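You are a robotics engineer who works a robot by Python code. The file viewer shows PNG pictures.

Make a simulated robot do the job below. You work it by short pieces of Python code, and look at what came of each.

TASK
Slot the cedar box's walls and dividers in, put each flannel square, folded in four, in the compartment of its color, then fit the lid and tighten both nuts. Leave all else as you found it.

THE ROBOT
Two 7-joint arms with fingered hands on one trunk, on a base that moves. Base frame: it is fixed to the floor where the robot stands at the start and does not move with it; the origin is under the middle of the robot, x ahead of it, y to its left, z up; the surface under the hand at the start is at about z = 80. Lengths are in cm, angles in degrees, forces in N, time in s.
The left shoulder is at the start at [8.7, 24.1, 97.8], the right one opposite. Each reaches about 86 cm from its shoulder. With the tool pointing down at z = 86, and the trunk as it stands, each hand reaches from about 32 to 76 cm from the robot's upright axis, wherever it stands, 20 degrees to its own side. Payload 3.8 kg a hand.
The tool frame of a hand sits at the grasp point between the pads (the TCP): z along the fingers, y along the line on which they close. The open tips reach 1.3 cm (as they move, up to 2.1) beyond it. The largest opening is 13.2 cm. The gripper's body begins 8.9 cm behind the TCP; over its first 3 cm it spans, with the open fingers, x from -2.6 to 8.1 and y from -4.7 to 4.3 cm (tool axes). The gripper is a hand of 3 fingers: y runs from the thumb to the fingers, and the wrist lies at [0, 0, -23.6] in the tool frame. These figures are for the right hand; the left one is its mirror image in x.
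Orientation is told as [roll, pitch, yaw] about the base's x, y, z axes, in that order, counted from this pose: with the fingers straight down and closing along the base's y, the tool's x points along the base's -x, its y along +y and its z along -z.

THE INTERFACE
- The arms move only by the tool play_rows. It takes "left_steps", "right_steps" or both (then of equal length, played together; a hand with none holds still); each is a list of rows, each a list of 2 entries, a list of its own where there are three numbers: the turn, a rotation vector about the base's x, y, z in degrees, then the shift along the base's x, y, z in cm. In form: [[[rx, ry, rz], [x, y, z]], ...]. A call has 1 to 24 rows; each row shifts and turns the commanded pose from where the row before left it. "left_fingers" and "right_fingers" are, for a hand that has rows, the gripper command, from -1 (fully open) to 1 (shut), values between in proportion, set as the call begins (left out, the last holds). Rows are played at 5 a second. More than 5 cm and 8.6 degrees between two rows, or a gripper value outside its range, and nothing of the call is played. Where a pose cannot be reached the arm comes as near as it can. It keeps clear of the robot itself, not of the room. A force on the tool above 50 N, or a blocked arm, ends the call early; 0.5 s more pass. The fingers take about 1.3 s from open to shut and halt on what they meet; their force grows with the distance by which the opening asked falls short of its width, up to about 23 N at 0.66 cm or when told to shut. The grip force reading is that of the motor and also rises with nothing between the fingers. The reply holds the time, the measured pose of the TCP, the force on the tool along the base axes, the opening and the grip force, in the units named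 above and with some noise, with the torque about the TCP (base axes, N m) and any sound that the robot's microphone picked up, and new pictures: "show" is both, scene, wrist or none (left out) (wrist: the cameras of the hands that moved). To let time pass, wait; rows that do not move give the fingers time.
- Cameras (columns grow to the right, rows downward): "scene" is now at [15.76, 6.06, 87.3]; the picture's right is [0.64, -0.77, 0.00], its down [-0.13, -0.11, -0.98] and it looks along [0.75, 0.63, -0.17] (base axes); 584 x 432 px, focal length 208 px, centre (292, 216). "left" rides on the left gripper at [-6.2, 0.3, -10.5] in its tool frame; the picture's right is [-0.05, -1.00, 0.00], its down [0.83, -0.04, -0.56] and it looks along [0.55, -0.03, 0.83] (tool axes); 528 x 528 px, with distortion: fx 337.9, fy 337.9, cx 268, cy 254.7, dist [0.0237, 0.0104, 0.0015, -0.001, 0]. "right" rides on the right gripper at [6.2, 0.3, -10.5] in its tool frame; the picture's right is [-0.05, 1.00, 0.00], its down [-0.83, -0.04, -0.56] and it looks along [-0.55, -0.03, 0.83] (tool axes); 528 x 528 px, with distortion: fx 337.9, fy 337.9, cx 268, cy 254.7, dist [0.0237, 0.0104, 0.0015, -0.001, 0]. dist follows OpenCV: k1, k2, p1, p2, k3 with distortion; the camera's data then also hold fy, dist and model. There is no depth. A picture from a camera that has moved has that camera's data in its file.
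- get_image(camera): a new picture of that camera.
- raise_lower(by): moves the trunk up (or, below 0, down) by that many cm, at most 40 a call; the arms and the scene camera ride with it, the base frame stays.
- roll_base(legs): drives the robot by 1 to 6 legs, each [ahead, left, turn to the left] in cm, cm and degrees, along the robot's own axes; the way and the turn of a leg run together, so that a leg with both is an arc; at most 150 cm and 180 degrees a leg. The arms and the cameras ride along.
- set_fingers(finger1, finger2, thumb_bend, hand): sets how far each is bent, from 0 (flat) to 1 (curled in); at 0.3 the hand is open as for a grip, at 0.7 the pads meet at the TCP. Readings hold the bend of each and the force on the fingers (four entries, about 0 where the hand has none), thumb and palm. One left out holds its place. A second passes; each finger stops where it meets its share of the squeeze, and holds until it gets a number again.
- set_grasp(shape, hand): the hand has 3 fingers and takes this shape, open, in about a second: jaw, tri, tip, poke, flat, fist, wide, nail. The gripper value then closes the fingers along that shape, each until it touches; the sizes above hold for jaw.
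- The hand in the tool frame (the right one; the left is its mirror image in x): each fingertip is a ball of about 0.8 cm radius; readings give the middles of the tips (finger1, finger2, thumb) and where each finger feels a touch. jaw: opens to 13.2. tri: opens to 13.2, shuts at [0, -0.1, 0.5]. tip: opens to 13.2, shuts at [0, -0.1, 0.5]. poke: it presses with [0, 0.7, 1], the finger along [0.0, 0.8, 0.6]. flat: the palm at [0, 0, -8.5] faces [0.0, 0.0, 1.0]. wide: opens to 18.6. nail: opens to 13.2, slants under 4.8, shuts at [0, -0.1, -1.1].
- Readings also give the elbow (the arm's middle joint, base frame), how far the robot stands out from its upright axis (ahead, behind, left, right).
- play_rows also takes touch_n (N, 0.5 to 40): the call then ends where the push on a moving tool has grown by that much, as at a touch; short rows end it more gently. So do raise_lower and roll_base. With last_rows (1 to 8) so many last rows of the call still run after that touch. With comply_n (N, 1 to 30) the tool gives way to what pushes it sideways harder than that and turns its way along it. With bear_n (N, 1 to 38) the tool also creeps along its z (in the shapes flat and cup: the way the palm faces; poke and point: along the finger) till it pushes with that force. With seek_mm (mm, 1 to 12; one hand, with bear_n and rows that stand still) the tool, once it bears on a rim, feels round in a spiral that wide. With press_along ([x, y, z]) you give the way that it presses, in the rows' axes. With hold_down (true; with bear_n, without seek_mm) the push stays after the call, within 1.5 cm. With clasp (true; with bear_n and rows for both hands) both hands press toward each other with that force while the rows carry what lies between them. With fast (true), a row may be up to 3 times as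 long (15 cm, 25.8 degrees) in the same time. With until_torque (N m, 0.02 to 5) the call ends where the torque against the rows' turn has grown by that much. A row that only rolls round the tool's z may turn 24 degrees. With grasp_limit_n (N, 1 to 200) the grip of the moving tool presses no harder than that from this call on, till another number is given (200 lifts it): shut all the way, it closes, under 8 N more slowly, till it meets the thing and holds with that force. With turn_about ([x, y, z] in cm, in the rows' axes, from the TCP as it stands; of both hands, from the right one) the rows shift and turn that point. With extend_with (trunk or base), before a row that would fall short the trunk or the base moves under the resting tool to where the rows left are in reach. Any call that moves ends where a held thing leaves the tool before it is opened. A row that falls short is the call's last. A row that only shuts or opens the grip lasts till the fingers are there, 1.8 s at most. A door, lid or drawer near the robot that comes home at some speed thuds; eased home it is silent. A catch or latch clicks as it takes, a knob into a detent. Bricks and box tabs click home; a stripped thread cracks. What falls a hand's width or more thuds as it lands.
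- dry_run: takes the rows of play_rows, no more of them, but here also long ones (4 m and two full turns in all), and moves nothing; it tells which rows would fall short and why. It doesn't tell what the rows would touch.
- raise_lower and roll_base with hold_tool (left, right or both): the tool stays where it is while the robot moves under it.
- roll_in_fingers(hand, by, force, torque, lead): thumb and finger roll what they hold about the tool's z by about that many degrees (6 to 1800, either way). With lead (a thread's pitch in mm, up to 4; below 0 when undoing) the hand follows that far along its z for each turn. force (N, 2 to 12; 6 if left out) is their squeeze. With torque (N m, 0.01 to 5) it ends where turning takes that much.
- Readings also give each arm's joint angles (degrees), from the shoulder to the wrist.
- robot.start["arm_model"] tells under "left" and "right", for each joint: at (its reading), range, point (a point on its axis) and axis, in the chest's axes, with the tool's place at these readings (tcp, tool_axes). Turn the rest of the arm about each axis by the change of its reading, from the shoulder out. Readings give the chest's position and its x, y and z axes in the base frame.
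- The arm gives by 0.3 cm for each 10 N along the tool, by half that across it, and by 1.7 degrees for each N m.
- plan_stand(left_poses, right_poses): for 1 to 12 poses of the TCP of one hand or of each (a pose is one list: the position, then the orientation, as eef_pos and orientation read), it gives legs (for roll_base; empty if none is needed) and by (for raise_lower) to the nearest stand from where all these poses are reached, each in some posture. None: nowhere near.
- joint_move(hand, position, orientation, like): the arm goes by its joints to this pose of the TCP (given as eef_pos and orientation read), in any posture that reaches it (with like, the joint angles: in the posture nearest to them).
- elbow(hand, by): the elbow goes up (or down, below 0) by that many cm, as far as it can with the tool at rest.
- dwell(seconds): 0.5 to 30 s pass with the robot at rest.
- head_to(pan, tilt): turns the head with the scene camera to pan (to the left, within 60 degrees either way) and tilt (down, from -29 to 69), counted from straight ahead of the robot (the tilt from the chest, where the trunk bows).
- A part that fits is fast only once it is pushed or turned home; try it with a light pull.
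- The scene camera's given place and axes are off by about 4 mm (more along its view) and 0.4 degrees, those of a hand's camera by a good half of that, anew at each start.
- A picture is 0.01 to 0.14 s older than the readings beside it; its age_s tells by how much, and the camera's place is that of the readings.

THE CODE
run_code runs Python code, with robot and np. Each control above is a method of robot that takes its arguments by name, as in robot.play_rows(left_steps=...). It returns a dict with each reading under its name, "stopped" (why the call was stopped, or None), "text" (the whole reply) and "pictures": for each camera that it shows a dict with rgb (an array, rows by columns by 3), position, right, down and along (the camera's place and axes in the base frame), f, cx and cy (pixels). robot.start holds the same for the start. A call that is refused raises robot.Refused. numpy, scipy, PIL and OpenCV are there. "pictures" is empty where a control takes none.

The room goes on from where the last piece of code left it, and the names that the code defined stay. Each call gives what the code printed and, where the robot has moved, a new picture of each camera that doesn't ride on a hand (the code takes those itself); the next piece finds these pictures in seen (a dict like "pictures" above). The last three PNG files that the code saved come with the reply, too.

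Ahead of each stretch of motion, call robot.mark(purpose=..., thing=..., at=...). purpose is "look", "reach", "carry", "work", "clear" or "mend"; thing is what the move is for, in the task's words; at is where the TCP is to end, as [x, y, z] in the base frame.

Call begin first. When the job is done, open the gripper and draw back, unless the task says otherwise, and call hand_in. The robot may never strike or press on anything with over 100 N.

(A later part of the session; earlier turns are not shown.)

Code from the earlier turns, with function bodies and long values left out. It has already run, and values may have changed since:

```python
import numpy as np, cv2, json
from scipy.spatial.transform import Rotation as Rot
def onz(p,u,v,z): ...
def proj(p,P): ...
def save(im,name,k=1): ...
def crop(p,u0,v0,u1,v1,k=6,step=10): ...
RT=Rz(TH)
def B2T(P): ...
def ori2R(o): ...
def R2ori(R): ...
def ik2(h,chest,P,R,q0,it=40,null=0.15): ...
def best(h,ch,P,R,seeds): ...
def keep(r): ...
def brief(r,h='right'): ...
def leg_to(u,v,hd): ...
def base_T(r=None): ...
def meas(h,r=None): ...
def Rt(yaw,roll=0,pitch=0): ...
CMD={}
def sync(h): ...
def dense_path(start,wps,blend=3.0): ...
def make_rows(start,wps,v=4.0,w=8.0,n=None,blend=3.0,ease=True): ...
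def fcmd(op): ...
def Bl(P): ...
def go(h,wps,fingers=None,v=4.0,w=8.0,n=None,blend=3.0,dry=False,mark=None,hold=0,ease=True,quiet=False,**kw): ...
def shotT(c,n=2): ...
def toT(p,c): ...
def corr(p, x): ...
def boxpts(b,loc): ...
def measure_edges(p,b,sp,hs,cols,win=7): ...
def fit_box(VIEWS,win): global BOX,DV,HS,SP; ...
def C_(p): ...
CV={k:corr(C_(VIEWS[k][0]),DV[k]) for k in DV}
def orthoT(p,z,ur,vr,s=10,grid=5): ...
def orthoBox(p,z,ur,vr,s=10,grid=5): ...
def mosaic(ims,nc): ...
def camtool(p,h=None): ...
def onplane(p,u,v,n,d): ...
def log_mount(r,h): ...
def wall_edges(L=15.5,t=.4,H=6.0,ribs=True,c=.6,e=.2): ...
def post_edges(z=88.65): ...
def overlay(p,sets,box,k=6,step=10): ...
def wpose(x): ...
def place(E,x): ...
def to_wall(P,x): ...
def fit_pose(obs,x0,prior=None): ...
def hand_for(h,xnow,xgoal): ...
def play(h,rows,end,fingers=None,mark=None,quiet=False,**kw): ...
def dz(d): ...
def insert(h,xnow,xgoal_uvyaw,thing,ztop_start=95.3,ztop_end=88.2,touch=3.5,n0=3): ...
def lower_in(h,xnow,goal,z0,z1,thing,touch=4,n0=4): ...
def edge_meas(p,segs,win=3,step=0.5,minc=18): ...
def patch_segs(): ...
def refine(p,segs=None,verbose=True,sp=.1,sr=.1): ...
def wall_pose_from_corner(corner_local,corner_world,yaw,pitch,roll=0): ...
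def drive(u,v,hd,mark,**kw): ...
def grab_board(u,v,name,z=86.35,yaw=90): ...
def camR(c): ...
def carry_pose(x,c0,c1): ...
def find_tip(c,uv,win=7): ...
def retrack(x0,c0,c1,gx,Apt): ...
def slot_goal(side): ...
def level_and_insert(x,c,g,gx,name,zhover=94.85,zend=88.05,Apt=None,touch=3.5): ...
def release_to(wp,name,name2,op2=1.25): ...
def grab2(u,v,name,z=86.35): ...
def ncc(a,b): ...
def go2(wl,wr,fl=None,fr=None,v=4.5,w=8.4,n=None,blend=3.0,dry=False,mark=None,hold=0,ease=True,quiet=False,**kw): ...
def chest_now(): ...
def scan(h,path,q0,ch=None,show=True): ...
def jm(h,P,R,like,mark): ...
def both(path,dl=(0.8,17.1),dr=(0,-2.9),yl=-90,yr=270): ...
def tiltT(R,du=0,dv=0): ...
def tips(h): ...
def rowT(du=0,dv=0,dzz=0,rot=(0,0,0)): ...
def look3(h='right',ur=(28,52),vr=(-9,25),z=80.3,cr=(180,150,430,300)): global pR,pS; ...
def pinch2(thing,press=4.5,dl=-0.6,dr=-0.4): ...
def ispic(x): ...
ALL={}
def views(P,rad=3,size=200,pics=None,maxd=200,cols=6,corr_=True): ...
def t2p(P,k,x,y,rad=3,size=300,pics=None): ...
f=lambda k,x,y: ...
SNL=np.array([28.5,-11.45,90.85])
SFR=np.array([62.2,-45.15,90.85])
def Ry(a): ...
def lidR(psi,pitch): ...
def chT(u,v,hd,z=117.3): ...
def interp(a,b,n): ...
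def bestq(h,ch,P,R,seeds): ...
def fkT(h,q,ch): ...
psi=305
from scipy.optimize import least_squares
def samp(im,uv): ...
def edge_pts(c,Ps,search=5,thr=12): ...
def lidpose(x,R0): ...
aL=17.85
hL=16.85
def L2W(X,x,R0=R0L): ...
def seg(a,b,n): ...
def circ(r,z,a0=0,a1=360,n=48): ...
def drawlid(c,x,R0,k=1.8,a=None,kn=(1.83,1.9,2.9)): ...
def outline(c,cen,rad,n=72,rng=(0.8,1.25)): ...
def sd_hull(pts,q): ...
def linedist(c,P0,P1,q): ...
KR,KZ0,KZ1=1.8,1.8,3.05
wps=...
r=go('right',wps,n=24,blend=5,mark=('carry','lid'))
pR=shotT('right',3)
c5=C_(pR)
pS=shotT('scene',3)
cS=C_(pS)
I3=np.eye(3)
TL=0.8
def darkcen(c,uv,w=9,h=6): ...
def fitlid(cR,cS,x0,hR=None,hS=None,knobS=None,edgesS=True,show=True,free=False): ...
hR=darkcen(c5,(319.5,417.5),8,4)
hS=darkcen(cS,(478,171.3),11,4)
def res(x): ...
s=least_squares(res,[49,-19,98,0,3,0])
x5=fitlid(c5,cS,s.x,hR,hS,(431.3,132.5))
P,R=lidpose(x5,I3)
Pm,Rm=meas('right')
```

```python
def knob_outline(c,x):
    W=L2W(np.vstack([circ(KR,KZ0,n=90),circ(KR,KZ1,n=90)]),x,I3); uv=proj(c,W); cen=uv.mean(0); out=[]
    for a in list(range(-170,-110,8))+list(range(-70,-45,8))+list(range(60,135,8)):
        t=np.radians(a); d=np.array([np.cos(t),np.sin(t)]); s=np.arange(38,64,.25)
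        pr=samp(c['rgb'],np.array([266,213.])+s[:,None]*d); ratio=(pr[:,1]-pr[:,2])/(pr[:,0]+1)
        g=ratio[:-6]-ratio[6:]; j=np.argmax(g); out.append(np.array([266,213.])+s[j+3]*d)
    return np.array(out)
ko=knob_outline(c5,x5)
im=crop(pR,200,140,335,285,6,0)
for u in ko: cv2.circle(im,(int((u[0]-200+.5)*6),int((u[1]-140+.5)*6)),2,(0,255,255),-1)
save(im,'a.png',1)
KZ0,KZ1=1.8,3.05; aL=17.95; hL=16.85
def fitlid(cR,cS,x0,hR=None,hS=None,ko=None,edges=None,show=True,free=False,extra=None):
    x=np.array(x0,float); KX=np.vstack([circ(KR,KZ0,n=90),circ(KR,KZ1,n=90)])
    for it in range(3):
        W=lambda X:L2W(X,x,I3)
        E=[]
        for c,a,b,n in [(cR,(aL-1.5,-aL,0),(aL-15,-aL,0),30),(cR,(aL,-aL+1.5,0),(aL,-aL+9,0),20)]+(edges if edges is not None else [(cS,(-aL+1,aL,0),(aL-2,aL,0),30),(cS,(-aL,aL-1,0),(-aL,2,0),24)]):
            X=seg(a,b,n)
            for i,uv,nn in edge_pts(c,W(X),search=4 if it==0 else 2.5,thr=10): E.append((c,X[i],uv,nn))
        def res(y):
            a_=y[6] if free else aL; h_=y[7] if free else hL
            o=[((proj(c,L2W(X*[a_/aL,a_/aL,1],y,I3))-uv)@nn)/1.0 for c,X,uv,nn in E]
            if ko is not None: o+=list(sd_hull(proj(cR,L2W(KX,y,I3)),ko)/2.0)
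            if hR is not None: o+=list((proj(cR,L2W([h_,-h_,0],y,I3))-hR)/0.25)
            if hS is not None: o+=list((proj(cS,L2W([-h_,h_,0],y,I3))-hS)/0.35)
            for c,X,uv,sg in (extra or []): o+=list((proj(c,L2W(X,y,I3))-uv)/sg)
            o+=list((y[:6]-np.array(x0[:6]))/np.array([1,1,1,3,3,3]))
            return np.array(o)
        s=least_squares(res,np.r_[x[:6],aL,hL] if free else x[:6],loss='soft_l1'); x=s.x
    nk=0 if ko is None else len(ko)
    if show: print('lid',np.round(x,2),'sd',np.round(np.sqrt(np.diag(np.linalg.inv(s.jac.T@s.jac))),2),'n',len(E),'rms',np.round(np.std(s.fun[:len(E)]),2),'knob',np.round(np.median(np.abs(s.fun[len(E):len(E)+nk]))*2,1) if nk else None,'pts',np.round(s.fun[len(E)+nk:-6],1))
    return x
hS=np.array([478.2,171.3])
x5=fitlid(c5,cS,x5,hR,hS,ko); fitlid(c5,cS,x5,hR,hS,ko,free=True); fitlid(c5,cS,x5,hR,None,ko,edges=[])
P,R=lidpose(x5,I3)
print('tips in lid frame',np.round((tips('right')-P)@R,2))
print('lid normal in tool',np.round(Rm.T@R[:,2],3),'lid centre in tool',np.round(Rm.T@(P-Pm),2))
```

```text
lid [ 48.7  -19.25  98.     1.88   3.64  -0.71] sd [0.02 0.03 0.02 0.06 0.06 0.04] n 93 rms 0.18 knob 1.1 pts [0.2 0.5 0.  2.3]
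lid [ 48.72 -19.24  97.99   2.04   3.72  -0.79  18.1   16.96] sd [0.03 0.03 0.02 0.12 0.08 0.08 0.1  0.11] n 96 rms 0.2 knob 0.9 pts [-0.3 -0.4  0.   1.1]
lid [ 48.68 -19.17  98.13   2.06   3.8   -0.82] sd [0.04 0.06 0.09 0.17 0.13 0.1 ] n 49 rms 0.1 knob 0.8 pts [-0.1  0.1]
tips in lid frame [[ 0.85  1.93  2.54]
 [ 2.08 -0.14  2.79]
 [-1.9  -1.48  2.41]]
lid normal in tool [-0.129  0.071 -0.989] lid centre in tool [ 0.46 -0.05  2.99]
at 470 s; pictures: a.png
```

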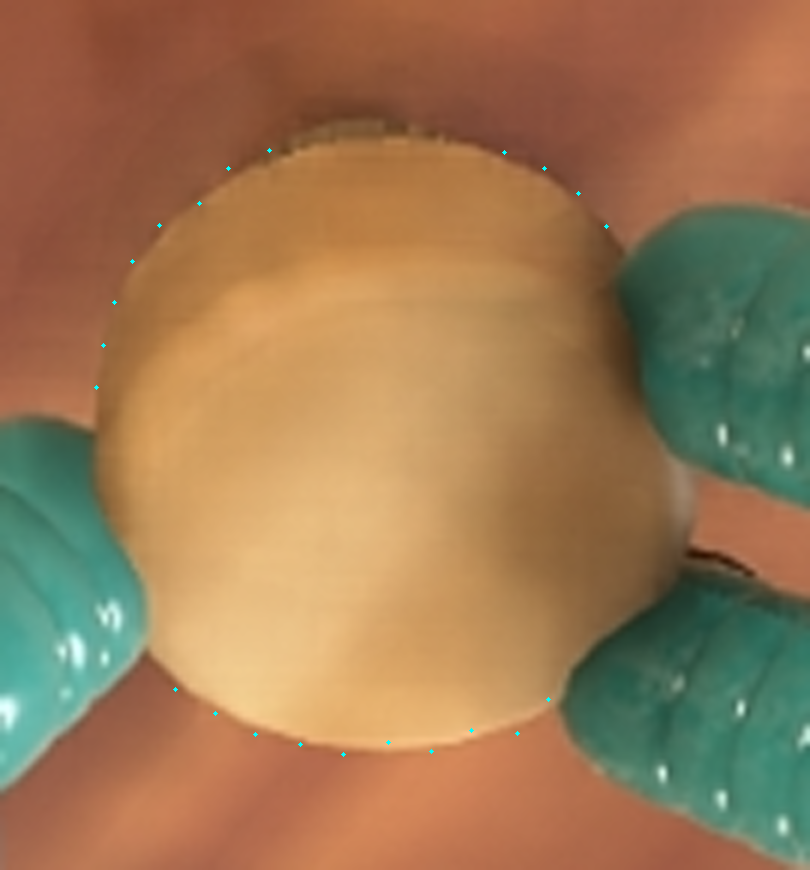

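```python
aL=18.0
def hand_for_lid(xnow,xgoal):
    P0,R0_=lidpose(xnow,I3);P1,R1_=lidpose(xgoal,I3); D=R1_@R0_.T; Pc,Rc=CMD['right']
    return P1+D@(Pc-P0), D@Rc
xg=np.array([45.35,-22.2,93.7,0,0,0.])
H=hand_for_lid(x5,xg); print(H[0],R2ori(H[1]))
r=go('right',[H],v=1.5,w=2.0,mark=('carry','lid'))
pR=shotT('right',3); ALL['LR6']=pR; c6_=C_(pR); pS=shotT('scene',3); cS=C_(pS); ALL['LS6']=pS
im=drawlid(c6_,xg,I3,kn=(1.8,1.8,3.05)); u=proj(c6_,SFR); cv2.drawMarker(im,(int((u[0]+.5)*1.8),int((u[1]+.5)*1.8)),(0,255,0),cv2.MARKER_CROSS,6,1); print(u)
save(im,'a.png',1); save(drawlid(cS,xg,I3,k=3,kn=(1.8,1.8,3.05))[300:1000,800:],'b.png',1)
```

```text
[ 45.4621827  -22.34988244  96.71893126] [  4.0290744   -7.56729254 -54.4871947 ]
t=471.3 right T-pos [ 45.47 -22.34  96.59] T-ori [  4.2  -7.1 -54.6] F [ 1.4 -0.1 -6.7] Tq [-0.01 -0.    0.  ] open 2.64 grip 23.5 q [40.5, 111.0, -37.7, 123.9, 95.2, -69.7, 6.7] stopped None
   >> right joints allow a turn about the tool's z of: [160.0, -170.0]
[277.45465479 419.60711491]
at 471 s; pictures: scene, a.png, b.png
```

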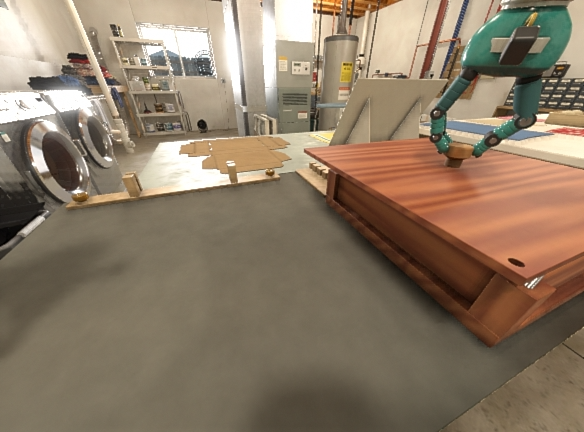

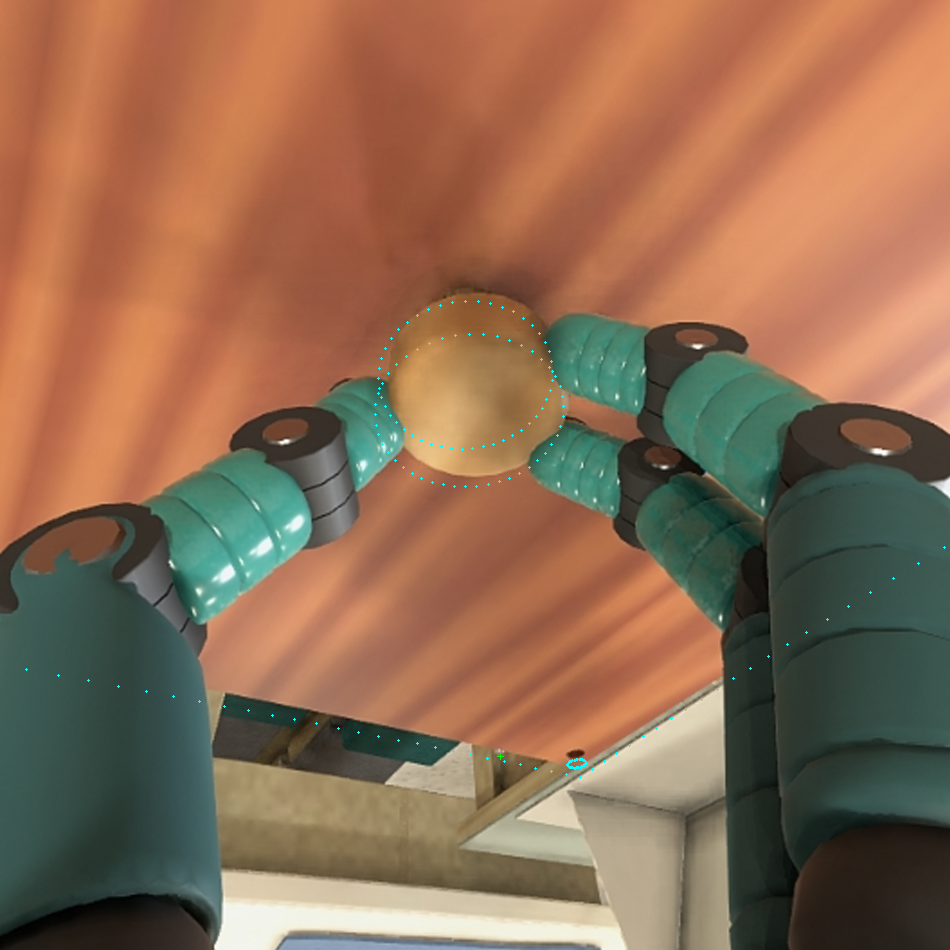

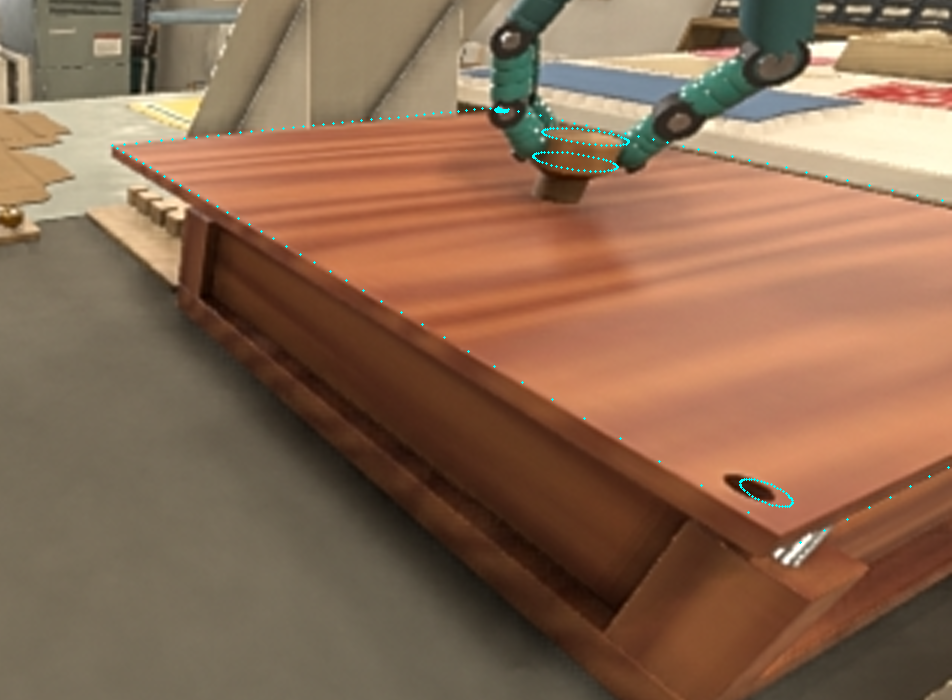

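```python
pR=shotT('right',5); ALL['LR6']=pR; c6_=C_(pR); pS=shotT('scene',5); cS=C_(pS); ALL['LS6']=pS
print(np.round(pR['position'],2),np.round(pS['position'],2),np.round(CV['SD1']['position'],2), np.round(pS['along'],3),np.round(CV['SD1']['along'],3))
save(crop(pR,260,400,340,435,14),'a.png',1); save(crop(pS,495,245,565,305,14),'b.png',1); save(crop(CV['SD1'],495,245,565,305,14),'c.png',1)
print(proj(c6_,SFR),proj(cS,SNL),proj(cS,SNL-[0,0,2.2]))
```

```text
[ 40.92 -16.46 106.06] [ 23.87  14.22 104.85] [ 23.83  14.24 104.58] [ 0.787 -0.315 -0.531] [ 0.787 -0.315 -0.531]
[277.45465479 419.60711491] [543.14841959 268.94316604] [527.89762331 285.85251907]
at 471 s; pictures: a.png, b.png, c.png
```

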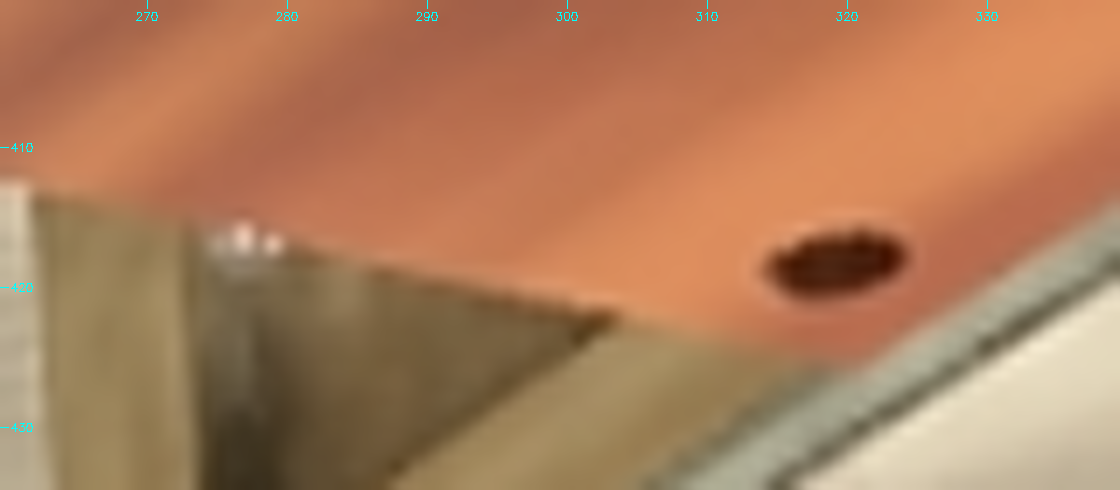

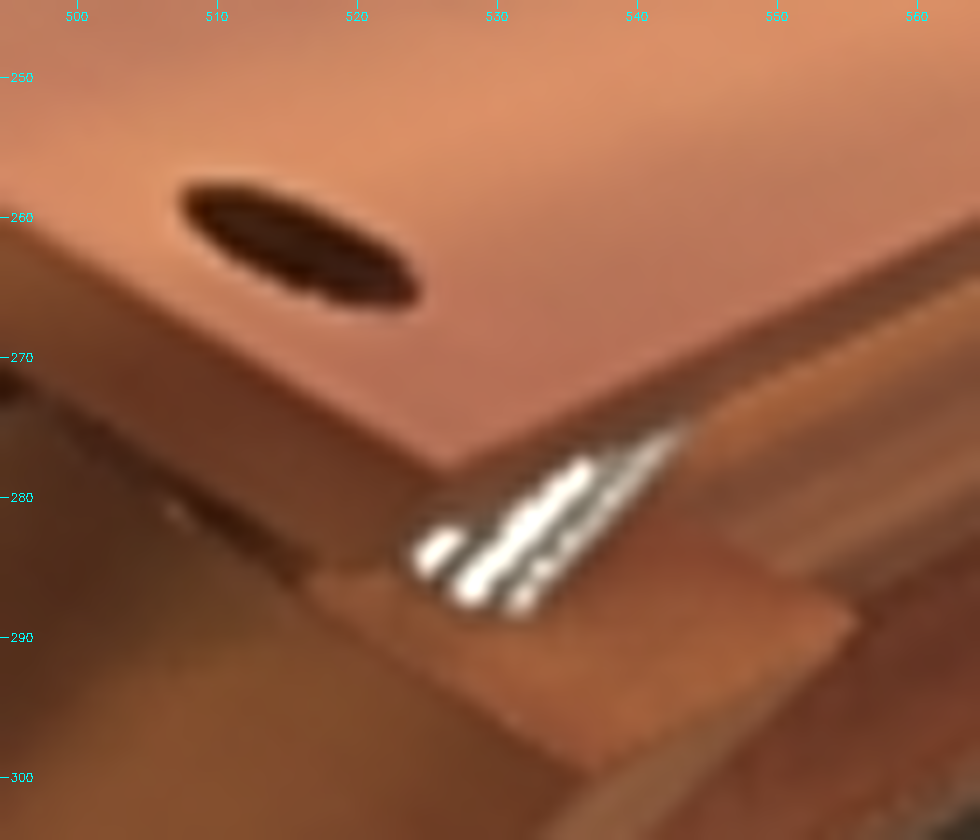

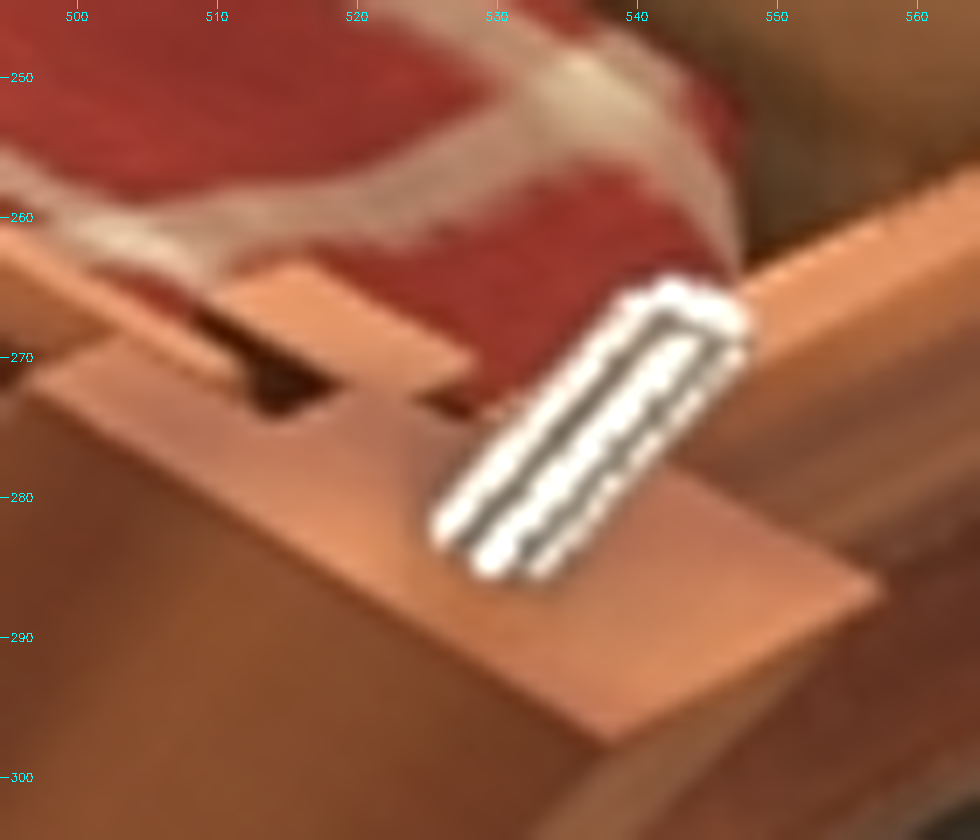

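```python
hR=darkcen(c6_,(319.5,418.2),8,4); hS=darkcen(cS,(515.8,262),11,5); print(hR,hS)
def darkcen2(c,uv,w=11,h=7,thr=0.5):
    from scipy.ndimage import label
    u,v=int(round(uv[0])),int(round(uv[1])); g=c['rgb'][v-h:v+h+1,u-w:u+w+1,0].astype(float)
    g=cv2.resize(g,None,fx=8,fy=8,interpolation=cv2.INTER_CUBIC); bg=np.percentile(g,70); lo=g[h*8-8:h*8+16,w*8-8:w*8+16].min()
    L,n=label(g<lo+thr*(bg-lo)); m=L==L[h*8+4,w*8+4]; yy,xx=np.nonzero(m)
    return np.array([u-w+(xx.mean()+.5)/8-.5,v-h+(yy.mean()+.5)/8-.5])
hR=darkcen2(c6_,(319.5,418.2),9,4); hS=darkcen2(cS,(515.8,262)); print(hR,hS)
ko6=knob_outline(c6_,xg)
ed=[(cS,(-aL+1,aL,0),(aL-2,aL,0),30),(cS,(-aL,aL-4,0),(-aL,10,0),14),(cS,(aL,aL-1,0),(aL,-aL+8,0),24)]
x0=np.array([45.45,-22.3,93.6,0.2,0.4,0.]); ex=[(cS,[-aL,aL,0],np.array([526.6,278.1]),0.5)]
x6=fitlid(c6_,cS,x0,hR,hS,ko6,ed,extra=ex); x6r=fitlid(c6_,cS,x0,hR,None,ko6,edges=[])
for x in (x6,x6r): print('holes',L2W([[-hL,hL,0],[hL,-hL,0]],x,I3).round(2).tolist())
print('scene hole on z',[onz(cS,*hS,z).round(2) for z in (93.6,93.7,93.8)])
```

```text
[319.46129165 418.43120399] [515.83331264 262.27723295]
[319.40711064 418.50041548] [516.04576218 262.22965991]
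lid [ 45.41 -21.91  93.75   0.11   0.25  -0.45] sd [0.03 0.04 0.03 0.09 0.09 0.08] n 89 rms 0.38 knob 0.9 pts [ 3.9 15.  -0.7 -1.   0.3  0.5]
lid [ 45.49 -21.95  93.59   1.2   -0.94  -0.56] sd [0.04 0.07 0.1  0.2  0.19 0.19] n 40 rms 0.65 knob 0.5 pts [ 2.1 10.5]
holes [[28.7, -4.93, 93.85], [62.13, -38.89, 93.64]]
holes [[28.8, -4.93, 93.67], [62.17, -38.96, 93.51]]
scene hole on z [array([28.77, -5.35, 93.6 ]), array([28.73, -5.17, 93.7 ]), array([28.69, -4.99, 93.8 ])]
at 471 s; pictures: none, as the robot has not moved
```

```python
def carry_lid(x,c0,c1):
    C0=np.array([c0['right'],c0['down'],c0['along']]).T; C1=np.array([c1['right'],c1['down'],c1['along']]).T
    D=C1@C0.T; P,R=lidpose(x,I3); return np.r_[np.array(c1['position'])+D@(P-np.array(c0['position'])),np.degrees(Rot.from_matrix(D@R).as_rotvec())]
x5=fitlid(c5,C_(ALL['LS5']),x5,darkcen2(c5,(319.5,418),9,4),np.array([478.2,171.3]),ko)
x0=carry_lid(x5,c5,c6_); print(np.round(x0,2))
x6=fitlid(c6_,cS,x0,hR,hS,ko6,ed,extra=ex); x6r=fitlid(c6_,cS,x0,hR,None,ko6,edges=[])
for x in (x0,x6,x6r): print('holes',L2W([[-hL,hL,0],[hL,-hL,0]],x,I3).round(2).tolist())
save(drawlid(c6_,x6,I3,k=3,kn=(1.8,1.8,3.05))[450:1400,300:1300],'a.png',1); save(drawlid(cS,x6,I3,k=3,kn=(1.8,1.8,3.05))[300:1000,800:],'b.png',1)
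```

```text
lid [ 48.7  -19.25  98.     1.93   3.66  -0.72] sd [0.02 0.03 0.02 0.06 0.06 0.04] n 95 rms 0.21 knob 1.1 pts [-0.  -0.5 -0.1  1.4]
[ 45.48 -22.08  93.38   0.47   0.16  -0.28]
lid [ 45.45 -22.01  93.53   0.68   0.2   -0.41] sd [0.02 0.04 0.02 0.06 0.07 0.04] n 103 rms 0.29 knob 0.8 pts [-0.2 -0.6 -1.  -1.1  0.1  0. ]
lid [ 45.47 -22.02  93.5    0.61   0.2   -0.44] sd [0.04 0.07 0.1  0.21 0.14 0.1 ] n 39 rms 0.26 knob 0.7 pts [-0.5 -0.6]
holes [[28.71, -5.15, 93.57], [62.24, -39.02, 93.2]]
holes [[28.73, -5.04, 93.78], [62.18, -38.98, 93.27]]
holes [[28.75, -5.04, 93.74], [62.19, -39.0, 93.26]]
at 471 s; pictures: a.png, b.png
```

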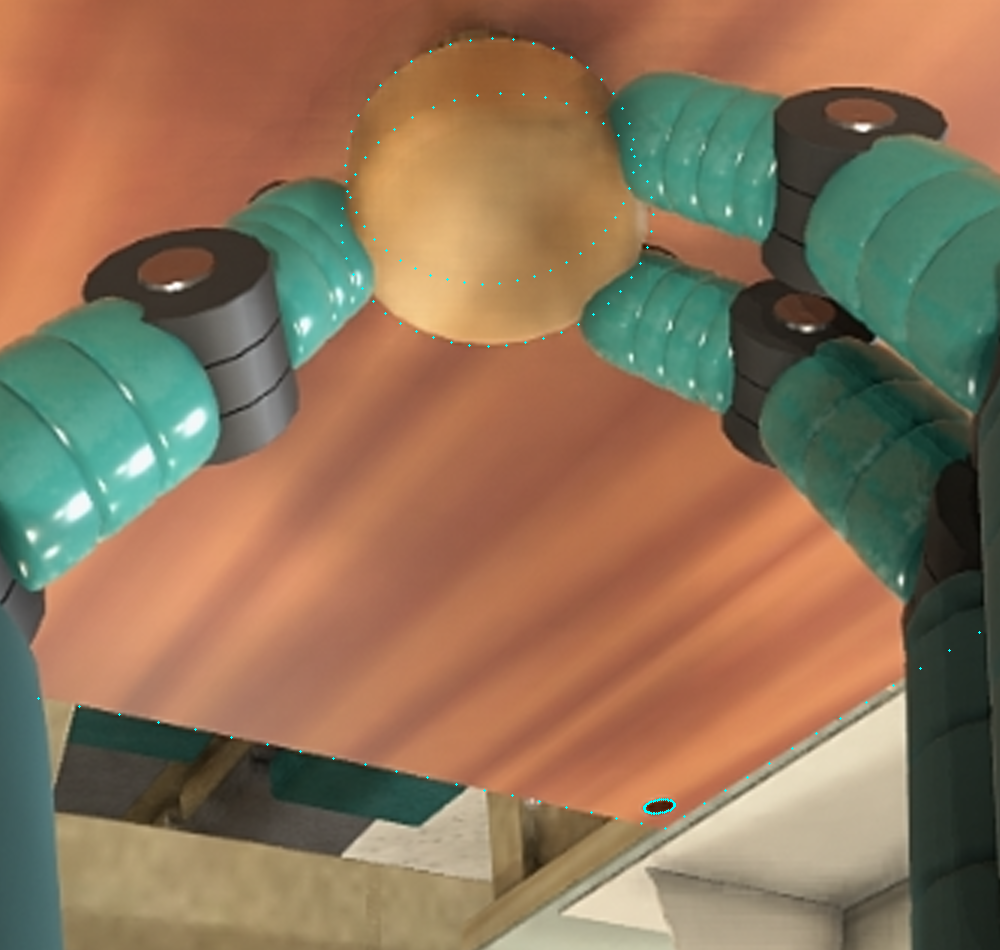

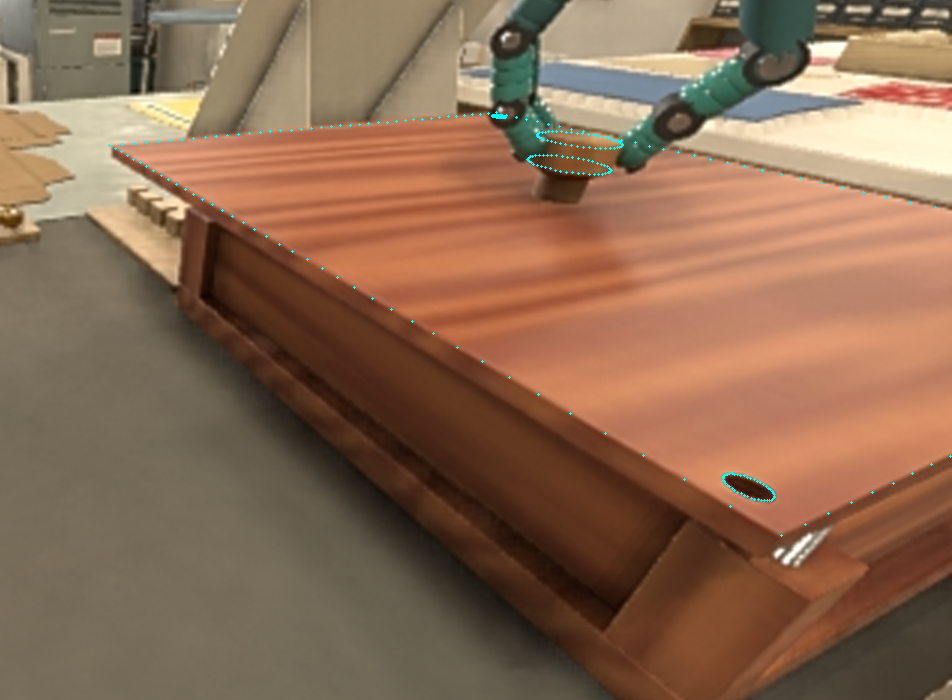

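```python
xg=np.array([45.35,-28.3,92.5,-0.5,-0.5,0.])
H=hand_for_lid(x6,xg); print(H[0],R2ori(H[1]))
r=go('right',[H],v=1.2,w=2.0,hold=2,mark=('carry','lid'))
pR=shotT('right',5); ALL['LR7']=pR; c7=C_(pR); pS=shotT('scene',5); cS=C_(pS); ALL['LS7']=pS
x0=carry_lid(x6,c6_,c7); print(np.round(x0,2),L2W([[-hL,hL,0],[hL,-hL,0]],x0,I3).round(2).tolist())
def zoomS(x,box=(515,225,584,310),k=12):
    im=crop(pS,*box,k)
    cur=[circ(.45,0)+[-hL,hL,0],circ(.45,-TL)+[-hL,hL,0],seg((-aL,aL,0),(-aL,aL-8,0),30),seg((-aL,aL,0),(-aL+8,aL,0),30),seg((-aL,aL,-TL),(-aL,aL-8,-TL),30),seg((-aL,aL,-TL),(-aL+8,aL,-TL),30)]
    for X in cur:
        for u in proj(cS,L2W(X,x,I3)): cv2.circle(im,(int((u[0]-box[0]+.5)*k),int((u[1]-box[1]+.5)*k)),1,(0,255,255),-1)
    for X in (circ(.3,0)+SNL,circ(.3,-2.2)+SNL,seg(SNL-[0,0,2.2],SNL+[0,0,2],20)):
        for u in proj(cS,X): cv2.circle(im,(int((u[0]-box[0]+.5)*k),int((u[1]-box[1]+.5)*k)),1,(0,255,0),-1)
    return im
save(zoomS(x0),'a.png',1)
```

```text
[ 45.32076663 -28.57484515  95.69857101] [  3.90731178  -8.93186862 -54.06050092]
t=473.1 right T-pos [ 45.19 -28.56  95.61] T-ori [  3.9  -8.9 -54. ] F [ 1.  -0.1 -4.7] Tq [-0.01  0.03  0.02] open 2.64 grip 23.0 q [36.6, 119.0, -44.6, 119.2, 98.6, -58.5, -5.3] stopped None
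   >> right joints allow a turn about the tool's z of: [200.0, -160.0]
[ 45.1  -28.44  92.66  -0.88  -0.74   0.13] [[28.22, -11.63, 92.18], [61.99, -45.24, 93.13]]
at 473 s; pictures: scene, a.png
```

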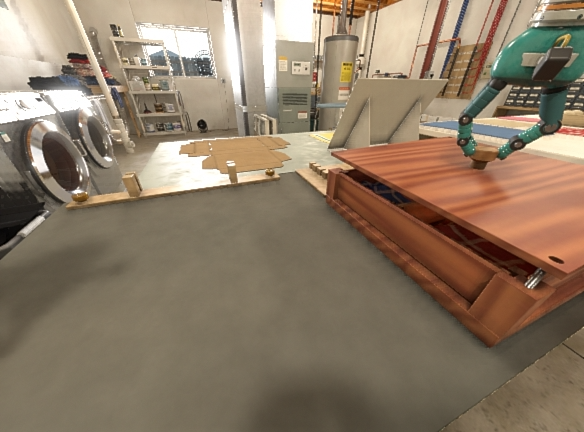

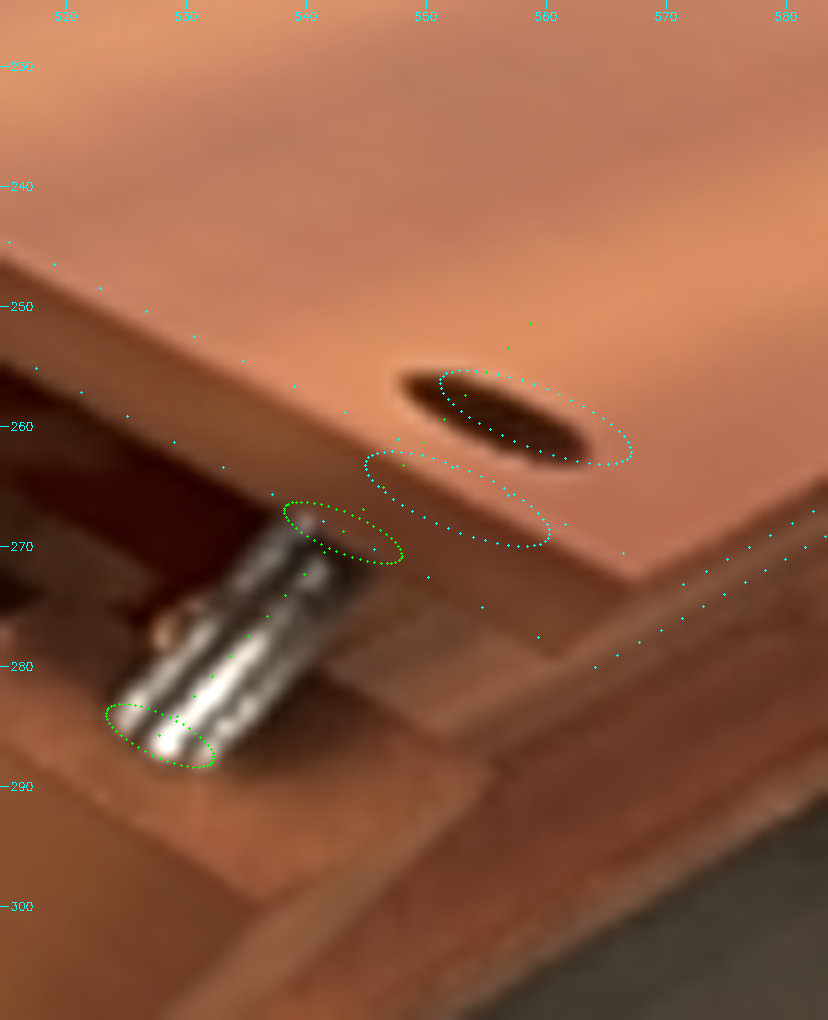

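```python
hR=darkcen2(c7,(319.5,418.2),9,4); hS=darkcen2(cS,(555.6,259.2),12,6); print(hR,hS)
ko7=knob_outline(c7,x0)
ed=[(cS,(-aL+1,aL,0),(aL-2,aL,0),30),(cS,(-aL,aL-.7,0),(-aL,aL-4,0),6),(cS,(aL,aL-1,0),(aL,-aL+8,0),24)]
ex=[(cS,[-aL,aL,0],np.array([567.7,273.2]),0.5)]
x7=fitlid(c7,cS,x0+[.15,.1,0,0,0,0],hR,hS,ko7,ed,extra=ex)
print(L2W([[-hL,hL,0],[hL,-hL,0]],x7,I3).round(2).tolist())
print('scene hole on z',[onz(cS,*hS,z).round(2) for z in (92.0,92.1,92.2,92.3)])
# fixed box points seen by the scene camera now
print('stud foot',onz(cS,528.0,285.9,88.65).round(2),'post corner',onz(cS,536.6,299.8,88.65).round(2),onz(cS,555.8,288.8,88.65).round(2))
Pm,Rm=meas('right'); print('cam in tool',(Rm.T@(pR['position']-Pm)).round(2), (meas('right')[1].T@pR['along']).round(3))
for k in ['LR5','LR6','LR7']:
    p=ALL[k]; r_=p['r']; P_=B2T(r_['right_eef_pos']); R_=RT.T@ori2R(r_['right_orientation']); print(k,(R_.T@(p['position']-P_)).round(2),(R_.T@p['along']).round(3),(R_.T@p['right']).round(3), np.round(r_['robot x, y, heading'],2), r_['chest position'])
save(zoomS(x7),'a.png',1)
```

```text
[319.39203515 418.93767007] [556.14620809 259.55037135]
lid [ 45.16 -28.43  92.62  -1.07  -0.78  -0.03] sd [0.02 0.04 0.02 0.06 0.08 0.05] n 98 rms 0.3 knob 1.0 pts [-0.8 -0.3 -0.3 -0.1  0.8  0.5]
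[[28.32, -11.58, 92.07], [62.0, -45.28, 93.16]]
scene hole on z [array([ 28.34, -11.72,  92.  ]), array([ 28.31, -11.52,  92.1 ]), array([ 28.28, -11.31,  92.2 ]), array([ 28.25, -11.11,  92.3 ])]
stud foot [ 28.49 -11.45  88.65] post corner [ 27.36 -10.27  88.65] [ 27.36 -13.41  88.65]
cam in tool [  6.15   0.27 -10.43] [-0.556 -0.028  0.831]
LR5 [  6.08   0.48 -10.48] [-0.557 -0.03   0.83 ] [-0.051  0.999  0.001] [-2.44 16.35 32.4 ] [-2.88, 16.27, 117.44]
LR6 [  6.21   0.45 -10.31] [-0.556 -0.03   0.831] [-0.052  0.999  0.001] [-2.44 16.35 32.4 ] [-2.88, 16.26, 117.44]
LR7 [  6.15   0.27 -10.43] [-0.556 -0.028  0.831] [-0.053  0.998 -0.001] [-2.44 16.35 32.4 ] [-2.89, 16.25, 117.44]
at 473 s; pictures: a.png
```

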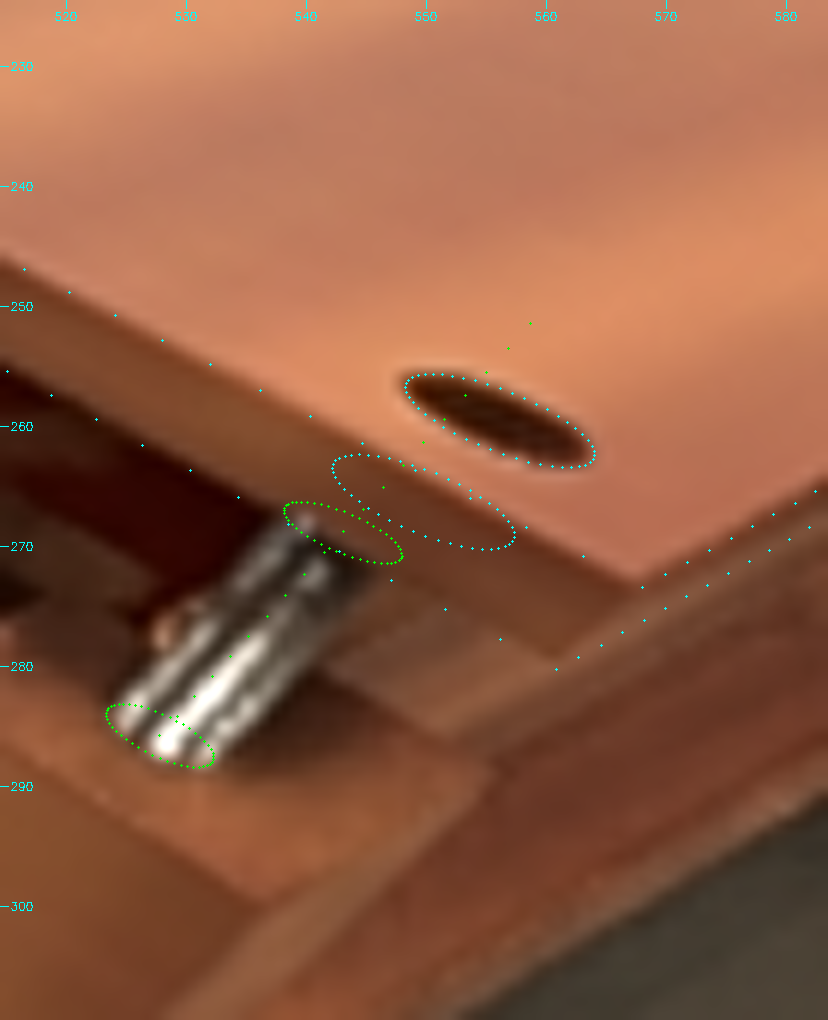

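```python
P,R=CMD['right']
r=go('right',[(P+[0.18,0.08,-0.15],R),(P+[0.18,0.08,-1.25],R)],v=0.25,blend=0.1,hold=2,mark=('carry','lid'))
def lidlook(tag):
    global pR,pS,cS,cRn
    pR=shotT('right',4); ALL['LR'+tag]=pR; cRn=C_(pR); pS=shotT('scene',4); cS=C_(pS); ALL['LS'+tag]=pS
    x0=carry_lid(x7,c7,cRn); print('rigid',np.round(x0,2),L2W([[-hL,hL,0],[hL,-hL,0]],x0,I3).round(2).tolist())
    save(zoomS(x0),'a.png',1); save(crop(pR,260,385,380,450,8),'b.png',1); return x0
x0=lidlook('8'); print(darkcen2(cRn,(319.5,418.9),9,4))
```

```text
t=475.0 right T-pos [ 45.52 -28.41  94.44] T-ori [  3.9  -8.8 -54. ] F [ 0.2  0.4 -5.9] Tq [ 0.01 -0.02  0.02] open 2.64 grip 22.9 q [35.8, 116.8, -44.6, 118.9, 96.1, -58.3, -3.7] stopped None
   >> right joints allow a turn about the tool's z of: [170.0, -160.0]
rigid [ 45.6  -28.15  91.17  -1.08  -0.64  -0.  ] [[28.75, -11.31, 90.66], [62.44, -45.0, 91.67]]
[319.28164597 418.1085593 ]
at 475 s; pictures: scene, a.png, b.png
```

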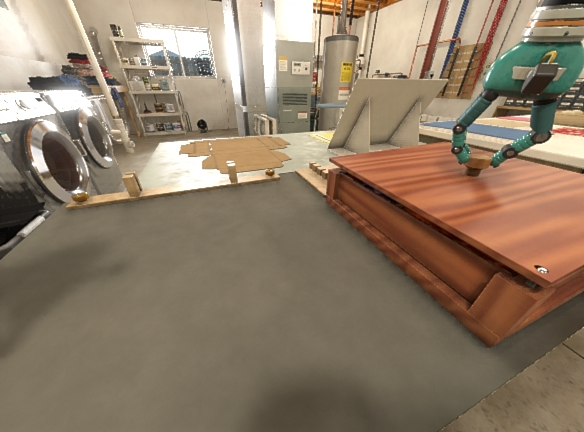

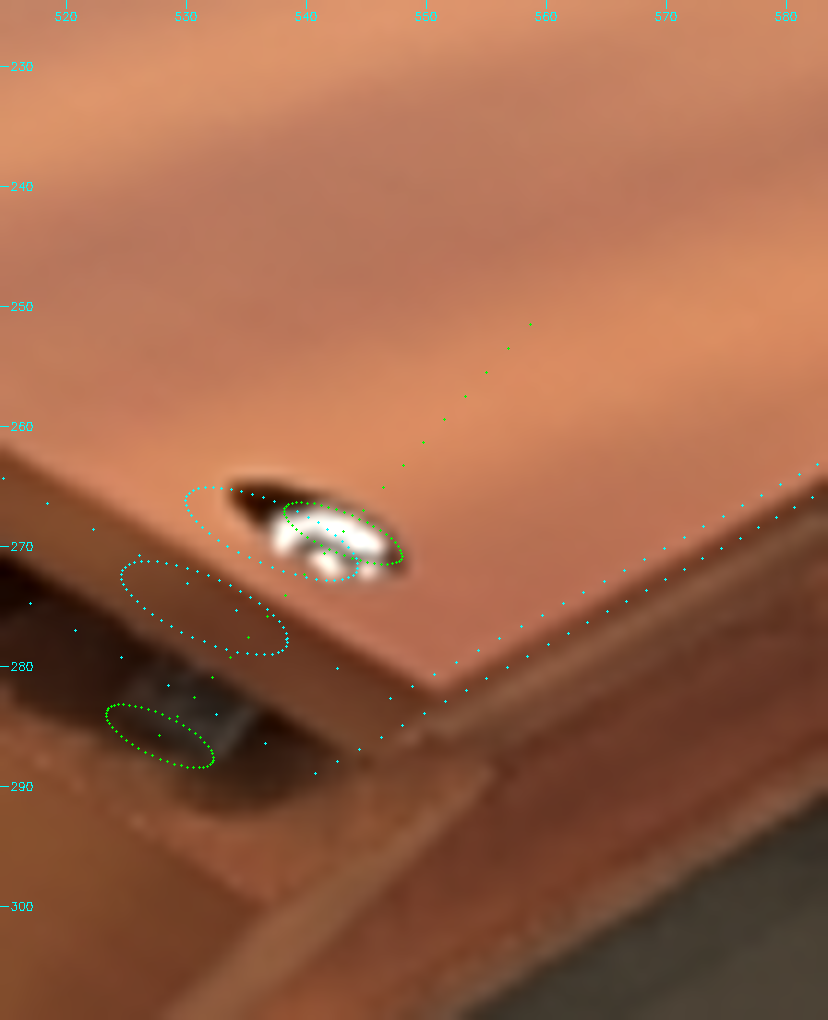

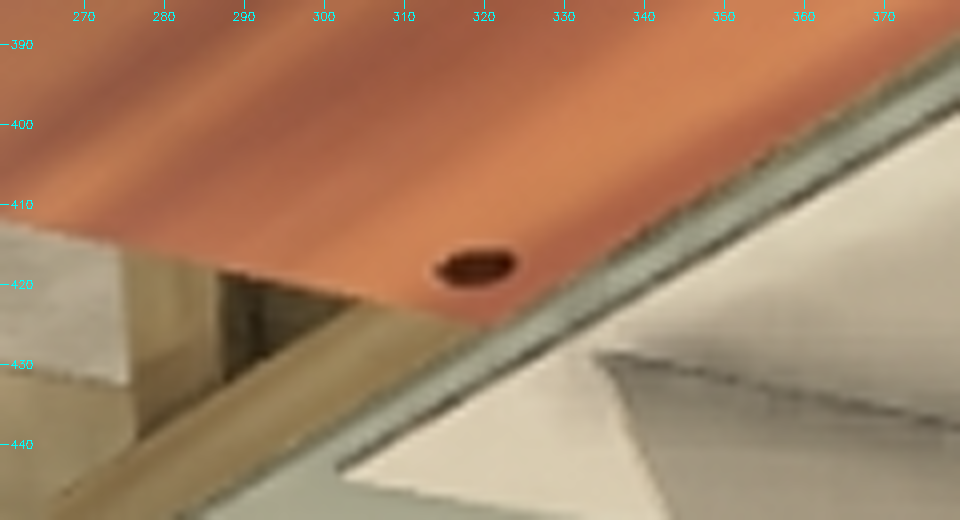

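```python
P,R=CMD['right']
H=hand_for_lid(np.array([45.4,-28.25,91.25,-1.0,-0.65,0]),np.array([45.33,-28.27,90.45,-0.4,-0.2,0]))
r=go('right',[H],v=0.2,hold=2,mark=('carry','lid'))
x0=lidlook('9')
```

```text
t=476.7 right T-pos [ 45.39 -28.48  93.5 ] T-ori [  4.1  -8.2 -53.9] F [-0.  -0.5 -5.6] Tq [0.01 0.   0.01] open 2.64 grip 22.4 q [35.2, 116.2, -45.2, 118.3, 96.2, -57.4, -4.4] stopped None
   >> right joints allow a turn about the tool's z of: [170.0, -160.0]
rigid [ 45.49 -28.27  90.55  -0.29  -0.39  -0.03] [[28.65, -11.41, 90.35], [62.33, -45.13, 90.75]]
at 477 s; pictures: scene, a.png, b.png
```

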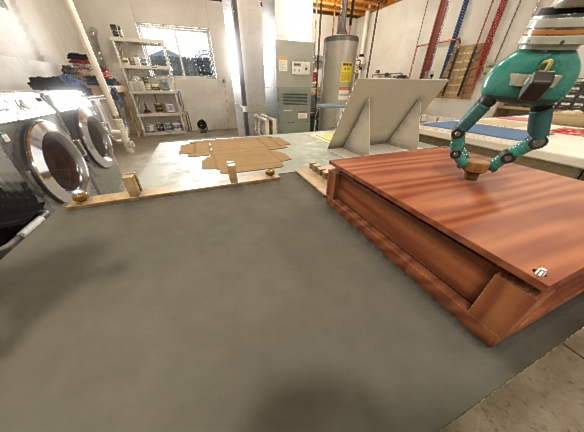

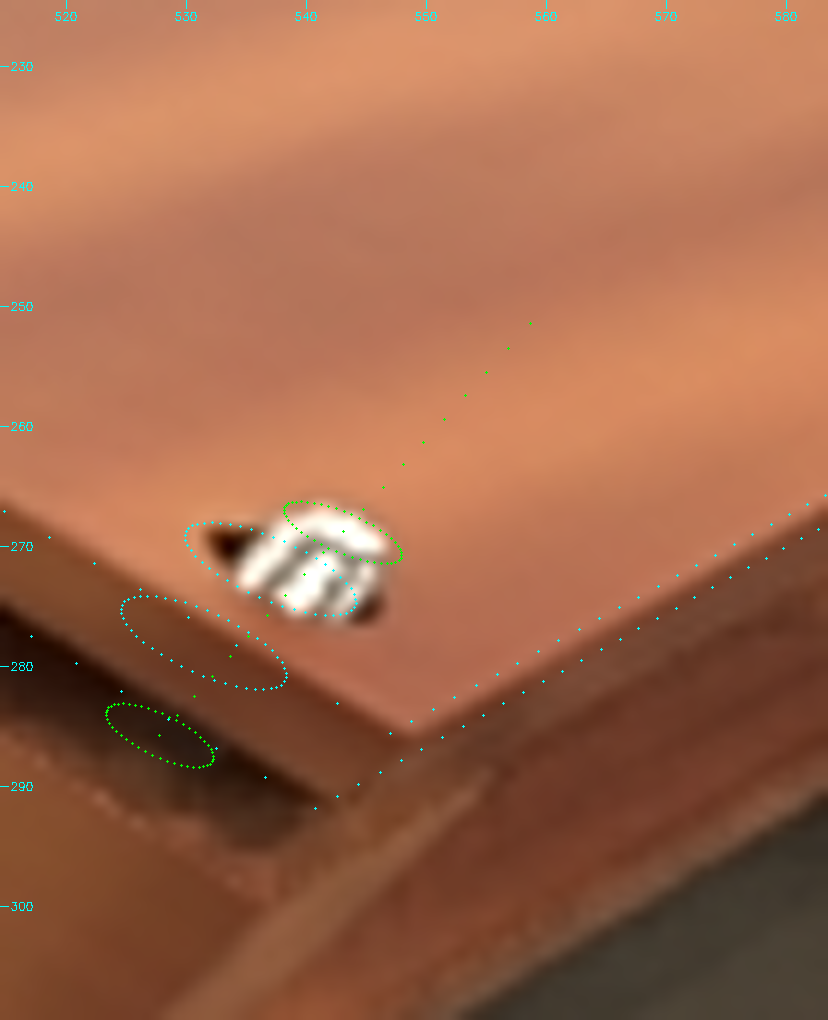

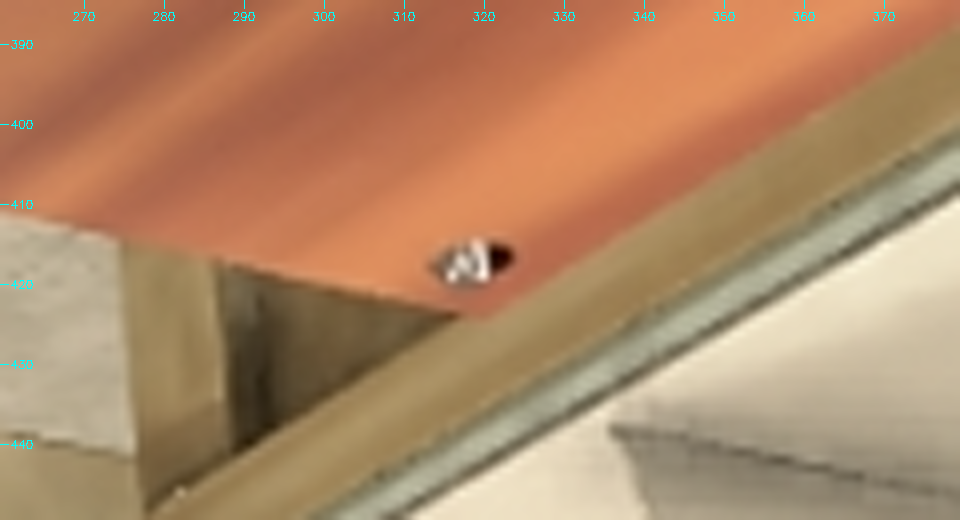

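```python
H=hand_for_lid(np.array([45.38,-28.27,90.5,-0.3,-0.3,0]),np.array([45.33,-28.3,89.2,0,0,-0.05]))
r=go('right',[H],v=0.25,hold=2,mark=('carry','lid'),touch_n=9)
x0=lidlook('10')
```

```text
t=478.7 right T-pos [ 45.48 -28.6   92.55] T-ori [  3.8  -7.9 -54. ] F [ 1.5 -0.7  0.6] Tq [-0.05  0.03 -0.03] open 2.64 grip 23.3 q [34.6, 114.7, -45.5, 117.7, 95.0, -57.3, -4.0] stopped None
   >> right joints allow a turn about the tool's z of: [170.0, -160.0]
rigid [ 45.54 -28.24  89.56  -0.24   0.09   0.17] [[28.64, -11.44, 89.52], [62.44, -45.04, 89.61]]
at 479 s; pictures: scene, a.png, b.png
```

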